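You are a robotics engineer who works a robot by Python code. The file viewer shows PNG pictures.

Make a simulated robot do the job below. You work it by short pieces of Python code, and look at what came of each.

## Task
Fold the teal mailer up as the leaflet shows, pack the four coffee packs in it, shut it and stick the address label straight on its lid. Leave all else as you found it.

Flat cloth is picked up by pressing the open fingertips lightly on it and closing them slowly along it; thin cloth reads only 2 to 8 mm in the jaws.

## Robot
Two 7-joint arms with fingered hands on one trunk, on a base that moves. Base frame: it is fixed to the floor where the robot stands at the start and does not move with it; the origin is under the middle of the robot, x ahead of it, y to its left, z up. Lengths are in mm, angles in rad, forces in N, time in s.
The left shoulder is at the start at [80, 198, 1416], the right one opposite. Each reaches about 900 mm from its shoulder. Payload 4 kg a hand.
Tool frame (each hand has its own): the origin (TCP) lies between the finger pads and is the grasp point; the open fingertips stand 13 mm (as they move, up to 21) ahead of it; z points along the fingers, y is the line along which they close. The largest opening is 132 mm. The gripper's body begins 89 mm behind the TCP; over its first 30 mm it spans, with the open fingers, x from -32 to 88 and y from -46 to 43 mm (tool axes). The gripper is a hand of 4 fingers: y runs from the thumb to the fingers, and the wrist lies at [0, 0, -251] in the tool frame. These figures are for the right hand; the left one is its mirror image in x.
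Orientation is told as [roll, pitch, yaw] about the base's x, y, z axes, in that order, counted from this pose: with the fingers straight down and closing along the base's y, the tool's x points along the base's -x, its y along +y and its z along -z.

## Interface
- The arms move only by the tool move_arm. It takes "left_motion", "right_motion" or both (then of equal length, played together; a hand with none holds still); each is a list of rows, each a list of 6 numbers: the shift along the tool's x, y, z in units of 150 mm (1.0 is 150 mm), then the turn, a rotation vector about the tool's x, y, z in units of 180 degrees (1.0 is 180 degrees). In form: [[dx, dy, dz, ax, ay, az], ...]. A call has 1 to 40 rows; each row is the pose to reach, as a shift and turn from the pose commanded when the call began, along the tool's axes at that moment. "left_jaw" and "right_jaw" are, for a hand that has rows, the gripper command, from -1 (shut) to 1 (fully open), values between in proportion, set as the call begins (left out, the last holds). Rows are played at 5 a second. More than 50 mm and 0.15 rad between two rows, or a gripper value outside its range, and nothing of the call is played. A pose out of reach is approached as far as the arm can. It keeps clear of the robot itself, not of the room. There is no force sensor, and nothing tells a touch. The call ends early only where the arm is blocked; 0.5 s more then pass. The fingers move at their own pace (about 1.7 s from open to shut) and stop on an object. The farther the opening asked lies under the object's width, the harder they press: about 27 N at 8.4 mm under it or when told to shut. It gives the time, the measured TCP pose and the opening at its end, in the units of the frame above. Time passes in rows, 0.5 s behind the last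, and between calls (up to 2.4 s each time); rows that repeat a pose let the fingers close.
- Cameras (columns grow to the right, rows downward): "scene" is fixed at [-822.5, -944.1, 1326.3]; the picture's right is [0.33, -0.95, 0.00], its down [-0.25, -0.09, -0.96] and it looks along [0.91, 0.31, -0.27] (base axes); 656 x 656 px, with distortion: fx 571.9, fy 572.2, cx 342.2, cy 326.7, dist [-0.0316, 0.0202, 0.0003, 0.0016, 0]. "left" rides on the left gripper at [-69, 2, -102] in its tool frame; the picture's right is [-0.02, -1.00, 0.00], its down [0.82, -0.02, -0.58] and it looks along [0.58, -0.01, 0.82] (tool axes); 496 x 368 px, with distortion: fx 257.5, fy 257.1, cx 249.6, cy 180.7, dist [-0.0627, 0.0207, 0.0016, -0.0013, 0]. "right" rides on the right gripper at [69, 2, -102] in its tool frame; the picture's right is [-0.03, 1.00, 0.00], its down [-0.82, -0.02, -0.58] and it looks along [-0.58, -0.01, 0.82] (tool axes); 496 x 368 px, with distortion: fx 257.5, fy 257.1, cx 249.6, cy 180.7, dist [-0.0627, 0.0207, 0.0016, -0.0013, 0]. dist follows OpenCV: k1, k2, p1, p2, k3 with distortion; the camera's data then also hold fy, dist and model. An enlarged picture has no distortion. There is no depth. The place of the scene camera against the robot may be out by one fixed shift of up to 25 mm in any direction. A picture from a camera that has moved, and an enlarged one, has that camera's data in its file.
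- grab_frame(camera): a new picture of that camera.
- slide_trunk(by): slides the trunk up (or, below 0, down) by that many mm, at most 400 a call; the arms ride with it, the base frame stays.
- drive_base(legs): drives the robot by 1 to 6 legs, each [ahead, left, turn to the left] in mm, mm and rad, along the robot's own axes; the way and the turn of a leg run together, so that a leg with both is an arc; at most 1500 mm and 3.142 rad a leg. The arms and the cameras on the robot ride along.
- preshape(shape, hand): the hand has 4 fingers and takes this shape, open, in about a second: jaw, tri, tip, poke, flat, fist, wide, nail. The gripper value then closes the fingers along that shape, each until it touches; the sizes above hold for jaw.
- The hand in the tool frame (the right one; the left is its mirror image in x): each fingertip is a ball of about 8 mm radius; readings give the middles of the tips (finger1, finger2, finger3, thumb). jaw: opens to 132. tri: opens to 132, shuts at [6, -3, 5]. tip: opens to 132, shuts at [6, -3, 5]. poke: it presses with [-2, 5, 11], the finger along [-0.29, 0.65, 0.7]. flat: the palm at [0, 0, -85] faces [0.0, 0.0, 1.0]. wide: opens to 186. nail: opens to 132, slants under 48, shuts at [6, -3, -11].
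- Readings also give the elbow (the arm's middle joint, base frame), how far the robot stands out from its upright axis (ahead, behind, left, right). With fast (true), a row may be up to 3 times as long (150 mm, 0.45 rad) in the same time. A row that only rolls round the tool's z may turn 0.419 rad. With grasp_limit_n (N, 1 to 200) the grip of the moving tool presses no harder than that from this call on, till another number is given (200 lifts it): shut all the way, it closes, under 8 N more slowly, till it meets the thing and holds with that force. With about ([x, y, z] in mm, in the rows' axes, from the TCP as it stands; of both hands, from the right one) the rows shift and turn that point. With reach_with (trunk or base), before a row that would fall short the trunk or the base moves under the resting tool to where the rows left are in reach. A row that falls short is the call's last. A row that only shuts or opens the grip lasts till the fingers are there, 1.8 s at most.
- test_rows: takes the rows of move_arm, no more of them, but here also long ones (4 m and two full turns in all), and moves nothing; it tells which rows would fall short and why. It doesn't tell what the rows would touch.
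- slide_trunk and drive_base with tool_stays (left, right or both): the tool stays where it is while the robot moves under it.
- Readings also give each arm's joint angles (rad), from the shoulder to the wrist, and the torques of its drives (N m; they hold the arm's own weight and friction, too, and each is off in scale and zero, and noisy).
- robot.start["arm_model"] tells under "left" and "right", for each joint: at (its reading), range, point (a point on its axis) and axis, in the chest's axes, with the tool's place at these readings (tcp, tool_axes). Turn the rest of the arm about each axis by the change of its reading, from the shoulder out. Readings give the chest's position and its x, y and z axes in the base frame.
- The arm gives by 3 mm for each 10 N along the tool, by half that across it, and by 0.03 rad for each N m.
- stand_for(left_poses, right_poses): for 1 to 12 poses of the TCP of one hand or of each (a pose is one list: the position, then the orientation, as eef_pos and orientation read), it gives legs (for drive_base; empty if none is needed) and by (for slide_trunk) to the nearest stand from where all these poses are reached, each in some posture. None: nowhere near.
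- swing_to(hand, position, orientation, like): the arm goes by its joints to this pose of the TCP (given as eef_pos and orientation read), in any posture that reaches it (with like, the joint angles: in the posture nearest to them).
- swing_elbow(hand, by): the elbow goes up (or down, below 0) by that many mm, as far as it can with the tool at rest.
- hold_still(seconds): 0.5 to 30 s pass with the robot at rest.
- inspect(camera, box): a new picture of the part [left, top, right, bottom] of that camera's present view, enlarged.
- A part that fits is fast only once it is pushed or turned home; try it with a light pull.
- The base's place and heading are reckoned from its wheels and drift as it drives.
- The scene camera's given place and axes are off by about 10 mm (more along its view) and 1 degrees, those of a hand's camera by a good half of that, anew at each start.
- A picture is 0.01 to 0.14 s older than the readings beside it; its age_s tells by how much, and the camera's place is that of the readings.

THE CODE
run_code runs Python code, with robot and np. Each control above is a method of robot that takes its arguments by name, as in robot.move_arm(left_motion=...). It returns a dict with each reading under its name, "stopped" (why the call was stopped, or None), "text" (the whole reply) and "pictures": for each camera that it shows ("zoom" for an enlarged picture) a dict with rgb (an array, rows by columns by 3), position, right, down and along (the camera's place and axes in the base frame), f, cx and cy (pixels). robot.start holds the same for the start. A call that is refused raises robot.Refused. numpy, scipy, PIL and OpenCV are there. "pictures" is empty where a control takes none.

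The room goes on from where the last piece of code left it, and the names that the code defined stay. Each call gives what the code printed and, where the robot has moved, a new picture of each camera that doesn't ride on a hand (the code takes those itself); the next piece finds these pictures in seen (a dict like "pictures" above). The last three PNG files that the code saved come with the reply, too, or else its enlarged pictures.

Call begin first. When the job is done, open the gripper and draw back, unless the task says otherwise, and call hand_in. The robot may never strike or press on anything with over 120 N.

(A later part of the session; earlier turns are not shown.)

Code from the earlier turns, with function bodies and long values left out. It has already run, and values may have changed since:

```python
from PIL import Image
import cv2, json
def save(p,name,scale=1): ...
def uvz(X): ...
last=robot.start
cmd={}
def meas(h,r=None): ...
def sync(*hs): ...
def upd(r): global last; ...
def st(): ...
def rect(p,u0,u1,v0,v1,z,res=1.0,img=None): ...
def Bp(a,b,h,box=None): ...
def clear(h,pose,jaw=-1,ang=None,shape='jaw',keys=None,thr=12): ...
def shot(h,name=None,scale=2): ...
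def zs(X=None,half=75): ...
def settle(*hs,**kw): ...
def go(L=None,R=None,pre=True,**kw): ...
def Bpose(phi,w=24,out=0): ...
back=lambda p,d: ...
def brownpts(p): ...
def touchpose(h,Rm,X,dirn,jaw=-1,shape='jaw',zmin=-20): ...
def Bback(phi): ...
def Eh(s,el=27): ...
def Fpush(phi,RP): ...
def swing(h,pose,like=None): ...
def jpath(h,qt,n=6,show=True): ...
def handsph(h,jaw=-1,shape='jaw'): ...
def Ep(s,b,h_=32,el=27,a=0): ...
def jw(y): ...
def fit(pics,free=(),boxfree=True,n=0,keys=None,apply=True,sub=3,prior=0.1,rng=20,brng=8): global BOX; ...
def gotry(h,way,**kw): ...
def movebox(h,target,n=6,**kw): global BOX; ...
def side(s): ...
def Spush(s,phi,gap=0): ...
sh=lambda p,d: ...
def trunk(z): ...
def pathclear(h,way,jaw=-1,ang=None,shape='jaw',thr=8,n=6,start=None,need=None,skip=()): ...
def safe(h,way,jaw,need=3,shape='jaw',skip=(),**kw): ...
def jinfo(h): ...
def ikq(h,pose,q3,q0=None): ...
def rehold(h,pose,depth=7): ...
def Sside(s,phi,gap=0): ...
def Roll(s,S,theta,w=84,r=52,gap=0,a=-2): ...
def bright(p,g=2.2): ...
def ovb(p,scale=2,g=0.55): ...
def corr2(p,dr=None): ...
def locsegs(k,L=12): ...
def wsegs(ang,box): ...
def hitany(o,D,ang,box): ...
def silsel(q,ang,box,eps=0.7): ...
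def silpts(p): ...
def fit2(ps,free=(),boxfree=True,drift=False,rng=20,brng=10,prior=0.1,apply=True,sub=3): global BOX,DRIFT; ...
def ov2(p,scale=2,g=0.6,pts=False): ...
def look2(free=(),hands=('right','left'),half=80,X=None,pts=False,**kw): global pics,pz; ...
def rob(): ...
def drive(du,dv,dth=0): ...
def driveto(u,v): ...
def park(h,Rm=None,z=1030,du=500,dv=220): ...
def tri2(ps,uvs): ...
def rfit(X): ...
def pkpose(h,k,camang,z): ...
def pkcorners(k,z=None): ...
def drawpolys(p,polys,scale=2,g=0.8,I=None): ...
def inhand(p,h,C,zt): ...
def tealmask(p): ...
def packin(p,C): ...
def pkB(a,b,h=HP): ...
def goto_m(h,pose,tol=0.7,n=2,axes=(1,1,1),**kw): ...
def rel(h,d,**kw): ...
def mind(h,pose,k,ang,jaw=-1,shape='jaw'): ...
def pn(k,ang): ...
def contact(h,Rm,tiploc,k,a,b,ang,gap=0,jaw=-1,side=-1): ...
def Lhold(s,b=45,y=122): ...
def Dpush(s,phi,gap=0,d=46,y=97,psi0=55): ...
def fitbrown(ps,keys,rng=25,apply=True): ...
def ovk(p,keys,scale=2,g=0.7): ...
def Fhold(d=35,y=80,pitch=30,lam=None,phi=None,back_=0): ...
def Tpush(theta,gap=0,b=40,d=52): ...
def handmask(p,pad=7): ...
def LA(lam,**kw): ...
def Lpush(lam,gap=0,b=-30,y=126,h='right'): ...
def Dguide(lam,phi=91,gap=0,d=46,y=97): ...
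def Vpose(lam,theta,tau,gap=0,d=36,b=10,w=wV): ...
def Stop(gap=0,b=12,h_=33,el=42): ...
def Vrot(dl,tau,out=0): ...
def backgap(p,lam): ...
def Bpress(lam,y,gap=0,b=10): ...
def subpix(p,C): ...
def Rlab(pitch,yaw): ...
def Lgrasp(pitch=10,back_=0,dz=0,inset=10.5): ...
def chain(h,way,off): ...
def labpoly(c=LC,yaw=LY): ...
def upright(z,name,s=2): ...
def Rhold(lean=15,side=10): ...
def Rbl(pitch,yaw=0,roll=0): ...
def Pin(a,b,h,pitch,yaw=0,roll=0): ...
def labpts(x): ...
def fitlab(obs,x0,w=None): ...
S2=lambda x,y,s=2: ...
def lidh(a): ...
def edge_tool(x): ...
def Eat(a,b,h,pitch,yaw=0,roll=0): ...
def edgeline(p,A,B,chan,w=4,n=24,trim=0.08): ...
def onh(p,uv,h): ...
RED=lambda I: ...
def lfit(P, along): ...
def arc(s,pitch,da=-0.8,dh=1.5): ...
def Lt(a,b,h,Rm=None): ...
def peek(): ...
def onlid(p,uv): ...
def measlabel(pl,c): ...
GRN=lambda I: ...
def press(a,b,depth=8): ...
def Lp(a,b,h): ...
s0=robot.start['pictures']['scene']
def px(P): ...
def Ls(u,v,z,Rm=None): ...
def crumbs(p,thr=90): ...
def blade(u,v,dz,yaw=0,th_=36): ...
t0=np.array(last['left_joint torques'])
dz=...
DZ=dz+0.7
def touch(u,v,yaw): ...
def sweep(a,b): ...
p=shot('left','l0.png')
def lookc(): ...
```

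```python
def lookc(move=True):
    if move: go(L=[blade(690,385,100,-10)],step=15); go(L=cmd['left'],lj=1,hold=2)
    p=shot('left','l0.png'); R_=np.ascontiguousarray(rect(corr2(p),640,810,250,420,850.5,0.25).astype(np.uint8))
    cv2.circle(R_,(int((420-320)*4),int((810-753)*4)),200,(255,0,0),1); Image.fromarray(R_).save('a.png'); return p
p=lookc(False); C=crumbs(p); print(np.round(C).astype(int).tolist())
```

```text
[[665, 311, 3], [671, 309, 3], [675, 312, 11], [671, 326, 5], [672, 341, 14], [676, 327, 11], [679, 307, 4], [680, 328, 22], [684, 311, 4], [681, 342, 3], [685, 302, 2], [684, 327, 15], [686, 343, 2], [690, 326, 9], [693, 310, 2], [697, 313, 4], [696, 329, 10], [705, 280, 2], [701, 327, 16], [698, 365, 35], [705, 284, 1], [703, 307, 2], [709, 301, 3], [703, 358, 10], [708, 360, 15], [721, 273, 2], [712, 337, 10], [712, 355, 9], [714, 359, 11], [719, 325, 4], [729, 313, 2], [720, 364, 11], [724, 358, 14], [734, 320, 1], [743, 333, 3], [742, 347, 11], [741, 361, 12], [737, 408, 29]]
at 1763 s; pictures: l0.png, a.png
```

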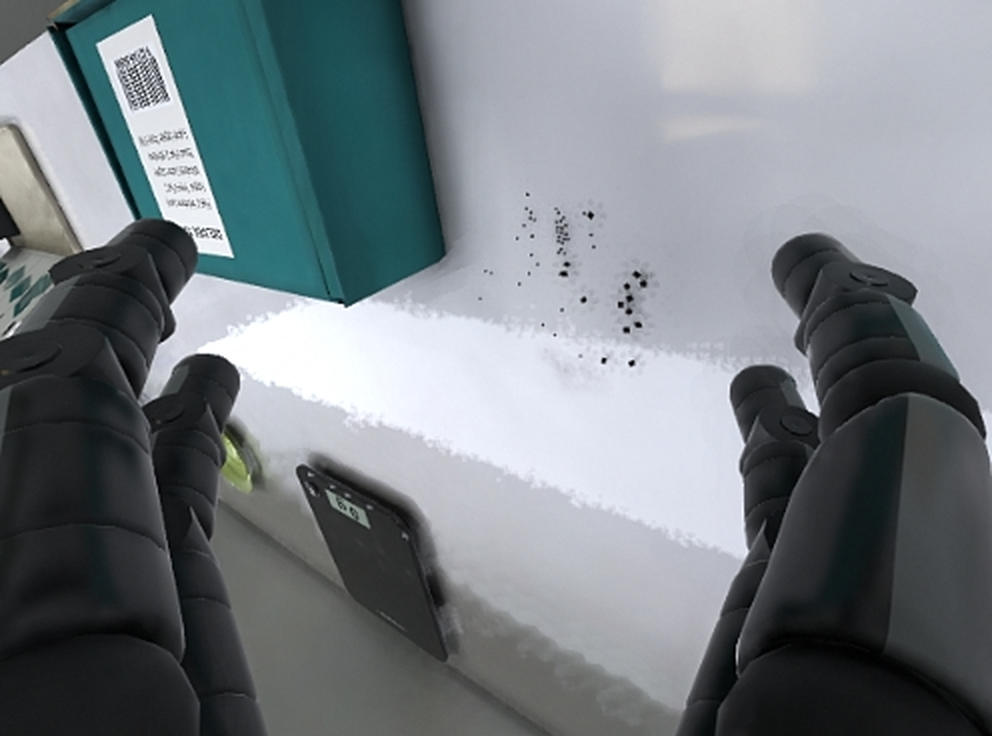

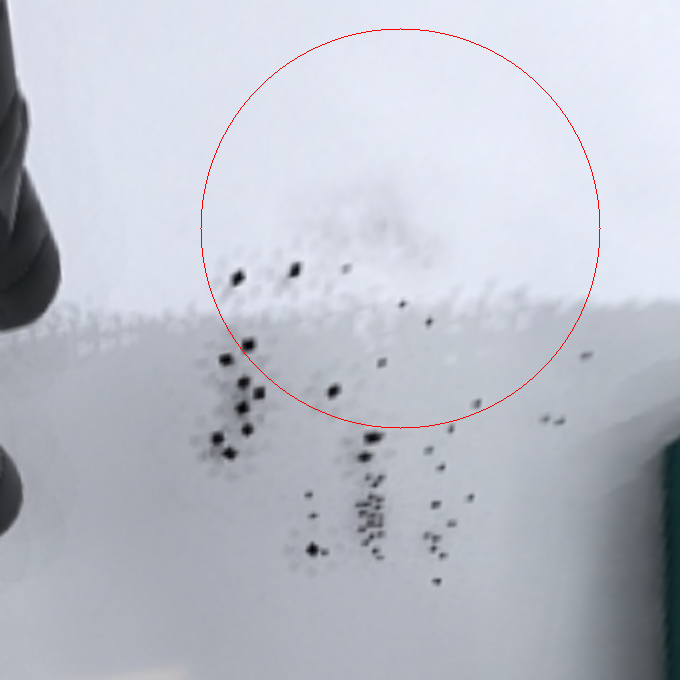

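```python
go(L=cmd['left'],lj=-1,hold=2)
print(clear('left',blade(650,312,-2,0),thr=50),clear('left',blade(700,312,-2,0),thr=50))
for a,b in (((680,373),(745,343)),((652,343),(745,337)),((652,328),(745,326)),((648,312),(745,312))): sweep(a,b)
p=lookc(); C=crumbs(p); print(np.round(C).astype(int).tolist())
```

```text
{'base': 28.8, 'B': 45.7, 'lid': 33.9, 'eFL': 23.9, 'eBL': 23.2, 'dL': 30.7, 'SL': 20.2, 'TL': 23.5, 'IL': 26.2, 'counter': -2.0} {'base': 28.2, 'B': 22.7, 'lid': 33.3, 'eFL': 45.9, 'eBL': 22.7, 'dL': 30.5, 'SL': 19.6, 'TL': 23.3, 'IL': 26.0, 'counter': -2.0}
touch -1.5 [ 0.3 -2.8  0.3] [-0.2 -1.8 -0.7 -0.7 -0.2 -0.3  0.1]
Traceback (most recent call last):
  File "code245", line 3, in <module>
    for a,b in (((680,373),(745,343)),((652,343),(745,337)),((652,328),(745,326)),((648,312),(745,312))): sweep(a,b)
                                                                                                          ~~~~~^^^^^
  File "code242", line 11, in sweep
    go(L=[blade(*b,dz,yaw)],step=5); print('end',np.round(uvz(meas('left')[0])-uvz(cmd['left'][0]),1))
    ~~^^^^^^^^^^^^^^^^^^^^^^^^^^^^^
  File "code29", line 9, in go
    if 'every row is in reach' not in t: raise RuntimeError('PRETEST '+' | '.join(l for l in t.split('\n') if 'fingertips' not in l))
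                                         ^^^^^^^^^^^^^^^^^^^^^^^^^^^^^^^^^^^^^^^^^^^^^^^^^^^^^^^^^^^^^^^^^^^^^^^^^^^^^^^^^^^^^^^^^^^^
RuntimeError: PRETEST left hand would fall short: row 1 (row 1: the arm is stretched; short by 9.0 mm and 0.0 rad; the last pose is in reach with the trunk moved by -50.0 mm; with reach_with the robot looks for a place from which the rows are in reach)
at 1774 s; pictures: scene
```

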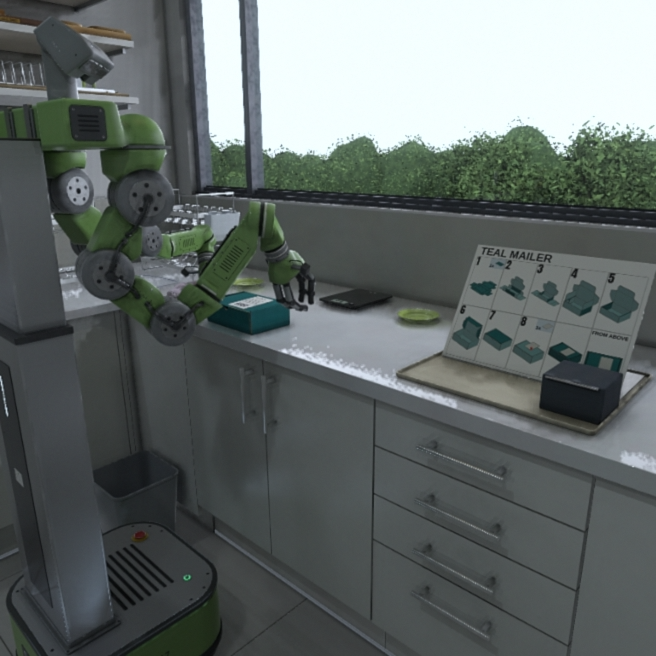

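```python
def sweep(a,b,yaw=None):
    y0=np.degrees(np.arctan2(b[1]-a[1],b[0]-a[0])); yaw=max(y0,-12) if yaw is None else yaw; dz=touch(*a,yaw)
    go(L=[blade(*b,dz,yaw)],step=5); print('end',np.round(uvz(meas('left')[0])-uvz(cmd['left'][0]),1))
    d=(np.array(b)-a)/np.linalg.norm(np.array(b)-a); c=np.array(b)-4*d
    go(L=[blade(*c,4,yaw),blade(*c,25,yaw),blade(670,345,40,-5)],step=12)
go(L=[blade(680,373,30,-20)],step=10)
for a,b in (((680,372),(742,346)),((652,343),(745,337)),((652,328),(745,326)),((648,312),(745,312))): sweep(a,b)
p=lookc(); C=crumbs(p); print(np.round(C).astype(int).tolist())
```

```text
touch -2.7 [ 0.2 -1.5  1. ] [-0.7 -1.8 -2.7 -1.  -0.8 -0.2 -0. ]
end [-0.7 -0.2  0.7]
touch -2.7 [-0.1  1.1  1.7] [-0.6 -1.3 -1.6 -0.1 -0.5 -0.  -0.1]
end [0.7 1.3 0.4]
touch -3.9 [0.4 0.3 3.2] [ 0.2 -1.4 -2.1 -1.  -0.4 -0.3  0. ]
end [1.3 1.3 2.3]
touch -2.7 [ 0.9 -0.2  2. ] [-0.1 -0.7 -1.8 -0.5 -0.4 -0.2 -0.1]
end [ 1.2 -0.   0.6]
[[693, 307, 3], [705, 278, 2], [706, 283, 3], [701, 336, 2], [708, 340, 3], [716, 303, 3], [722, 272, 1], [718, 321, 2], [723, 304, 2], [716, 341, 2], [722, 321, 4], [723, 337, 13], [729, 306, 2], [724, 329, 2], [728, 320, 4], [726, 333, 2], [732, 318, 3], [730, 329, 3], [729, 336, 6], [736, 307, 3], [727, 354, 10], [735, 321, 4], [739, 318, 5], [731, 357, 11], [742, 307, 2], [739, 322, 2], [743, 317, 2], [741, 329, 3], [745, 320, 2], [747, 332, 33], [738, 349, 9], [752, 303, 2], [752, 316, 40], [749, 348, 46], [743, 355, 14], [738, 409, 30], [753, 331, 3], [752, 357, 25]]
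at 1820 s; pictures: scene, l0.png, a.png
```

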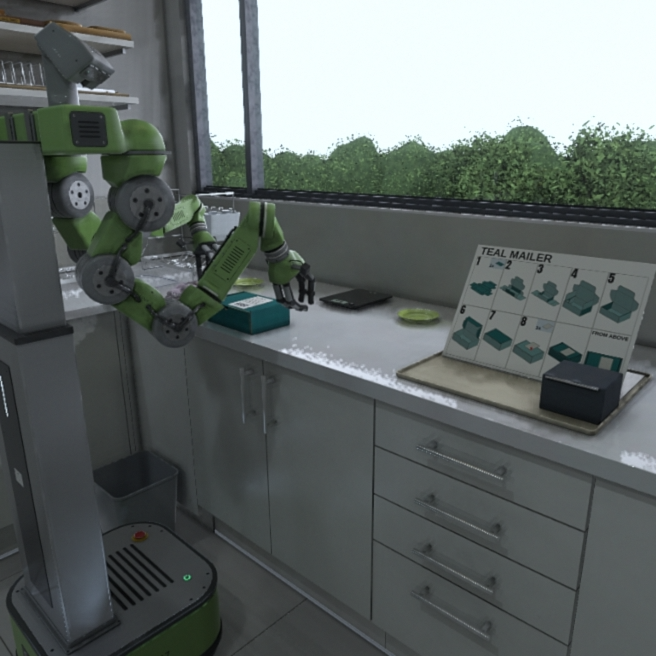

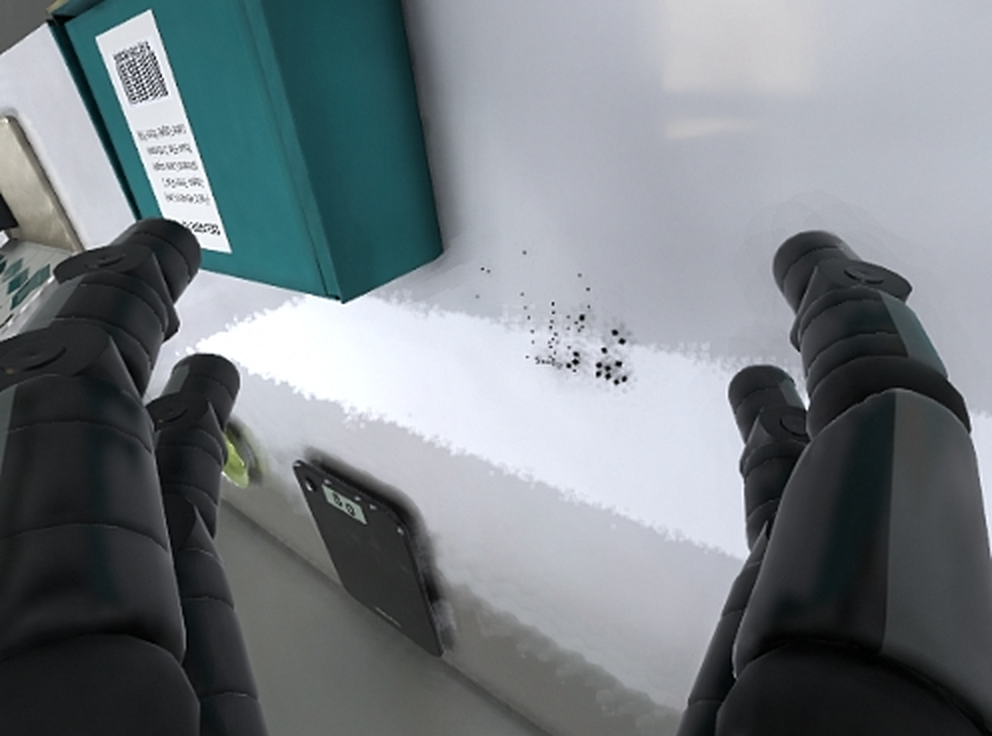

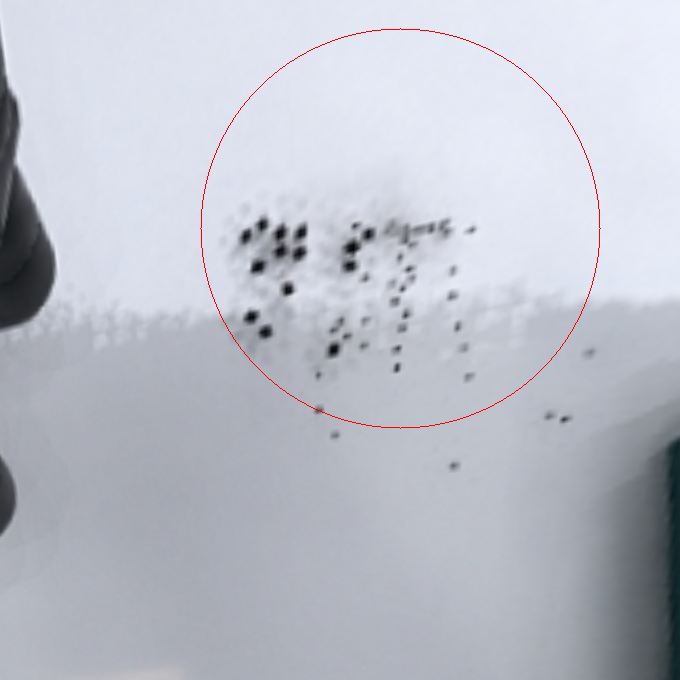

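```python
go(L=cmd['left'],lj=-1,hold=2)
for a,b in (((712,366),(747,340)),((686,338),(738,335)),((678,308),(742,310))): sweep(a,b)
p=lookc()
```

```text
touch -2.7 [-1.2 -0.2  0.4] [-0.4 -0.8 -1.4  0.1 -0.4 -0.   0. ]
end [-1.8 -0.5  0.7]
touch -3.9 [ 0.7 -0.3  3.1] [-0.5 -0.2 -1.9 -1.3 -0.4 -0.  -0. ]
end [ 1.8 -0.8  1.3]
touch -2.7 [0.7 0.8 0.2] [-0.2 -1.7 -0.5 -0.  -0.3 -0.2  0.1]
end [0.7 1.2 0.6]
at 1858 s; pictures: scene, l0.png, a.png
```

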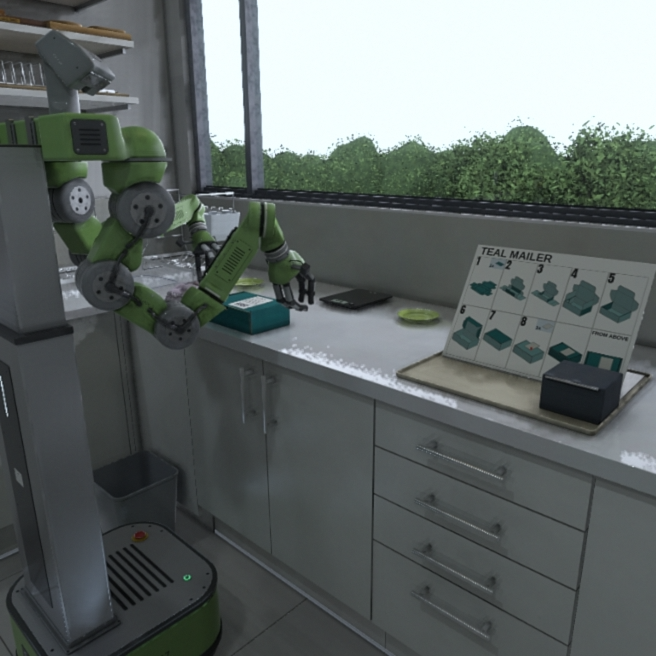

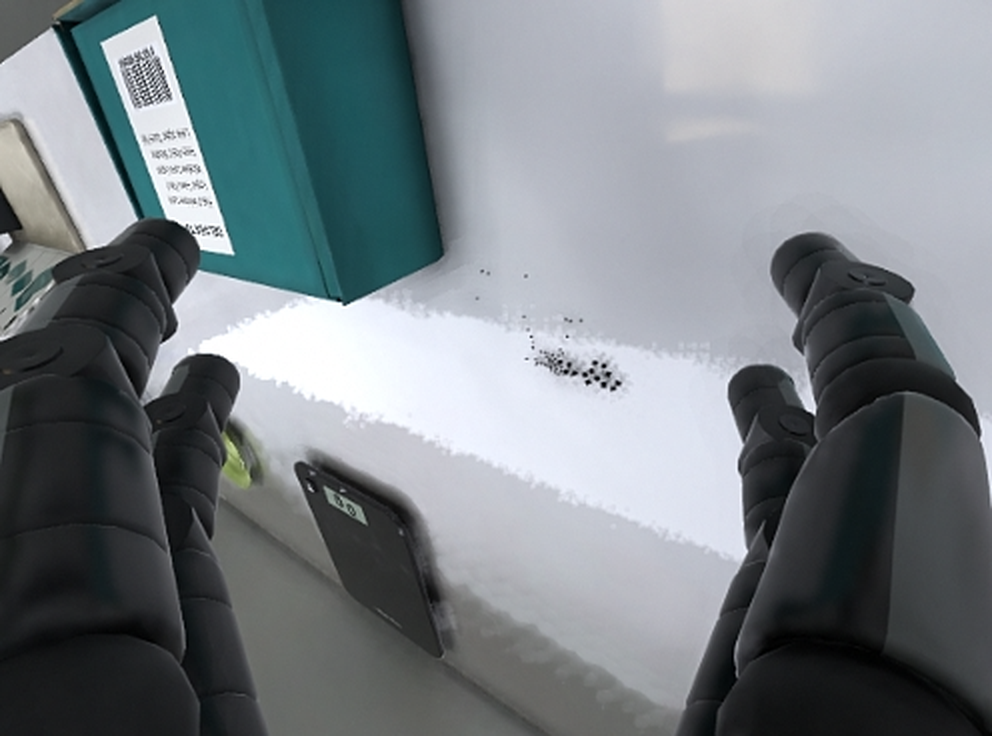

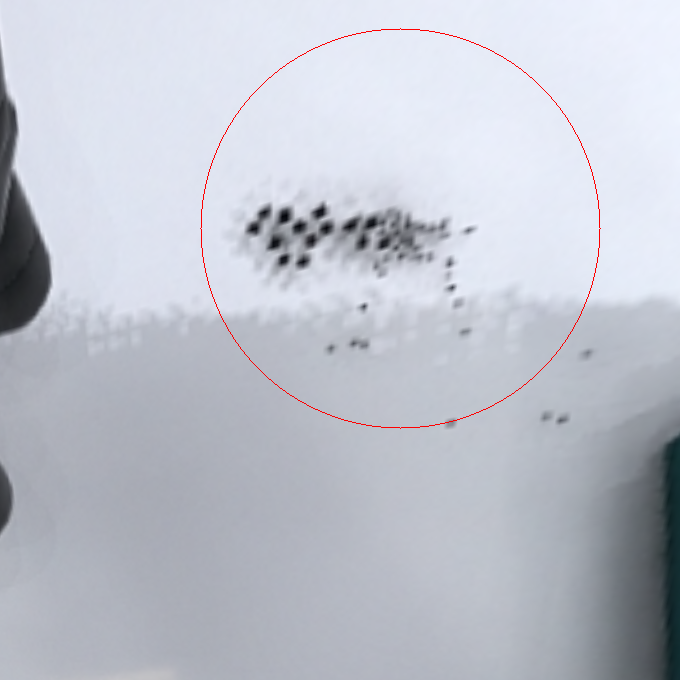

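```python
r=upd(robot.slide_trunk(by=130)); sync(); st()
go(L=cmd['left'],R=cmd['right'],lj=1,rj=1,hold=2)
drive(-130,0); st()
upd(robot.hold_still(seconds=3))
pl=shot('left','l0.png'); pz=zs(Bp(0,0,50),48); save(pz,'a.png',1.3)
drive(-130,0); st()
s1=robot.grab_frame(camera='scene')['pictures']['scene']
A=np.asarray(s0['rgb'])[200:450,100:656]; B=np.asarray(s1['rgb'])[200:450,100:656]
I=np.vstack([A,B]); Image.fromarray(I).resize((I.shape[1]*2,I.shape[0]*2),Image.LANCZOS).save('b.png')
```

```text
left uvz [ 671.1  377.7 1095.6] err [0. 0. 0.] aerr 0.000 grip 130.9 q [0.41, 0.56, 1.14, 0.05, 1.88, -2.85, -0.67]
right uvz [ 567.2 -161.7 1107.5] err [0. 0. 0.] aerr 0.000 grip 8.7 q [0.26, -0.57, 1.25, 1.77, 1.15, -2.52, -2.32]
t 1860.4 base [132.0, 51.7, -0.392] chest [136.7, 52.7, 1363.2]
robot [-26.6 102.3] -0.393 []
left uvz [ 540.8  378.6 1095.3] err [0. 0. 0.] aerr 0.000 grip 130.9 q [0.41, 0.57, 1.13, 0.05, 1.87, -2.85, -0.67]
right uvz [ 438.4 -160.4 1109.5] err [0. 0. 0.] aerr 0.000 grip 131.1 q [0.26, -0.56, 1.25, 1.77, 1.15, -2.52, -2.32]
t 1864.5 base [14.8, 104.7, -0.393] chest [15.4, 103.2, 1362.3]
robot [-151.7   99.8] -0.393 []
left uvz [ 410.9  377.3 1096.2] err [0. 0. 0.] aerr 0.000 grip 130.9 q [0.41, 0.57, 1.13, 0.05, 1.87, -2.85, -0.67]
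right uvz [ 309.6 -161.5 1109.8] err [0. 0. 0.] aerr 0.000 grip 131.1 q [0.26, -0.56, 1.25, 1.77, 1.15, -2.52, -2.32]
t 1869.5 base [-101.7, 150.4, -0.393] chest [-104.0, 152.5, 1363.1]
at 1869 s; pictures: scene, l0.png, a.png, b.png
```

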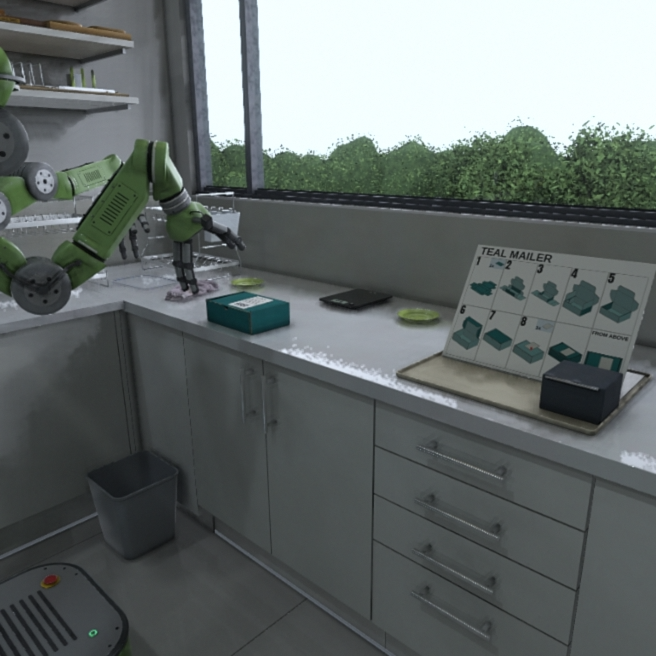

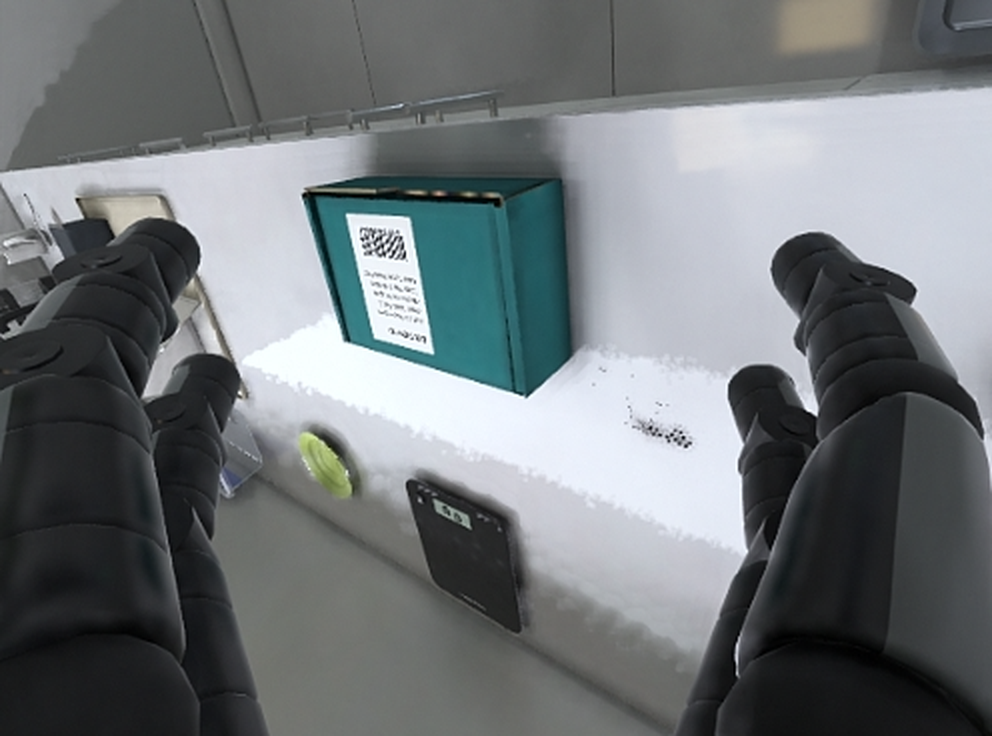

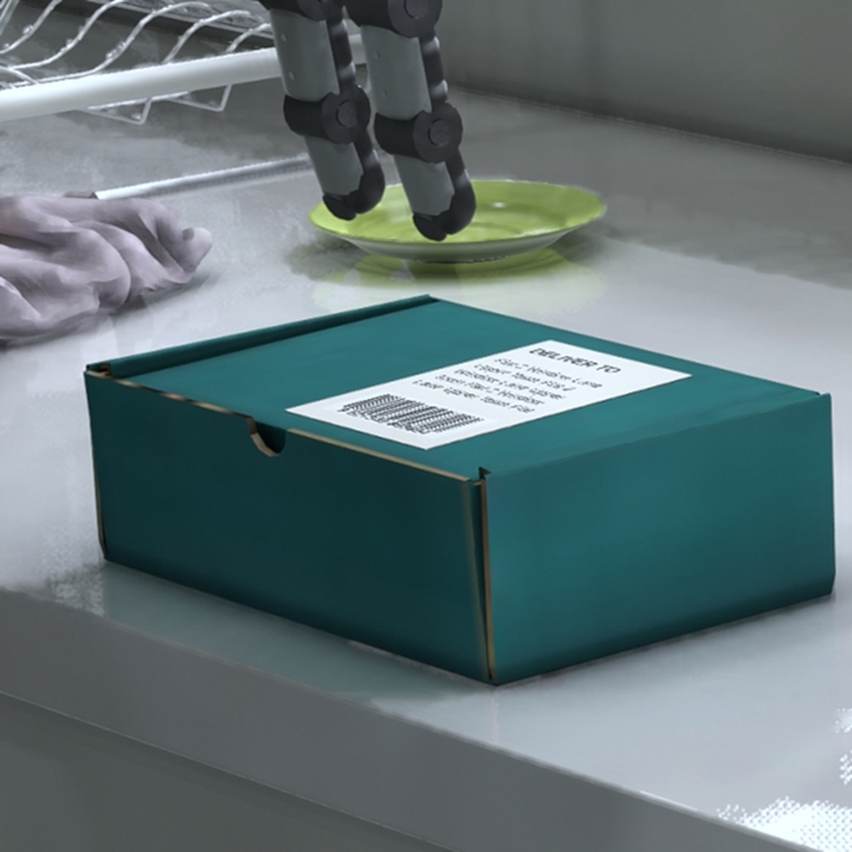

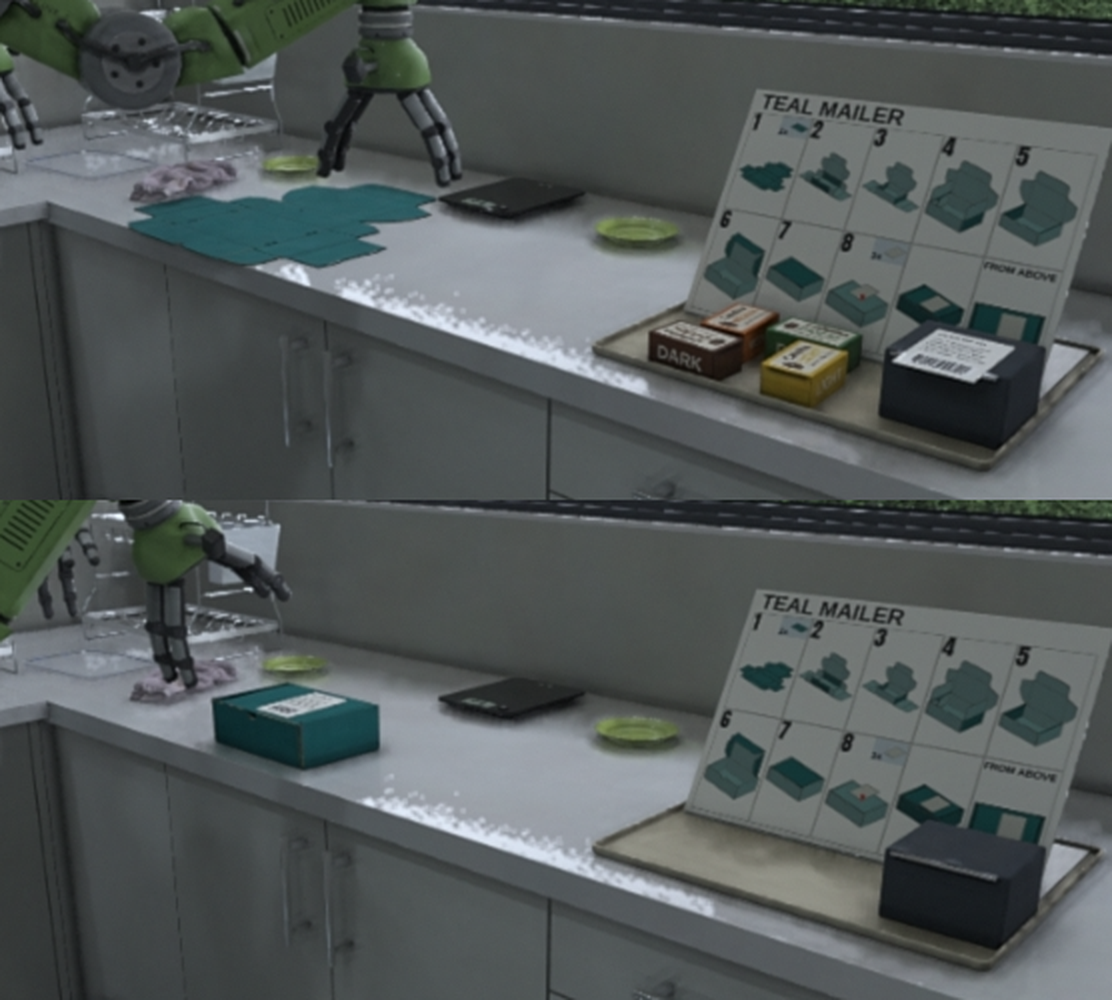

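Request:
hand_in()

```text
Handed in.
```

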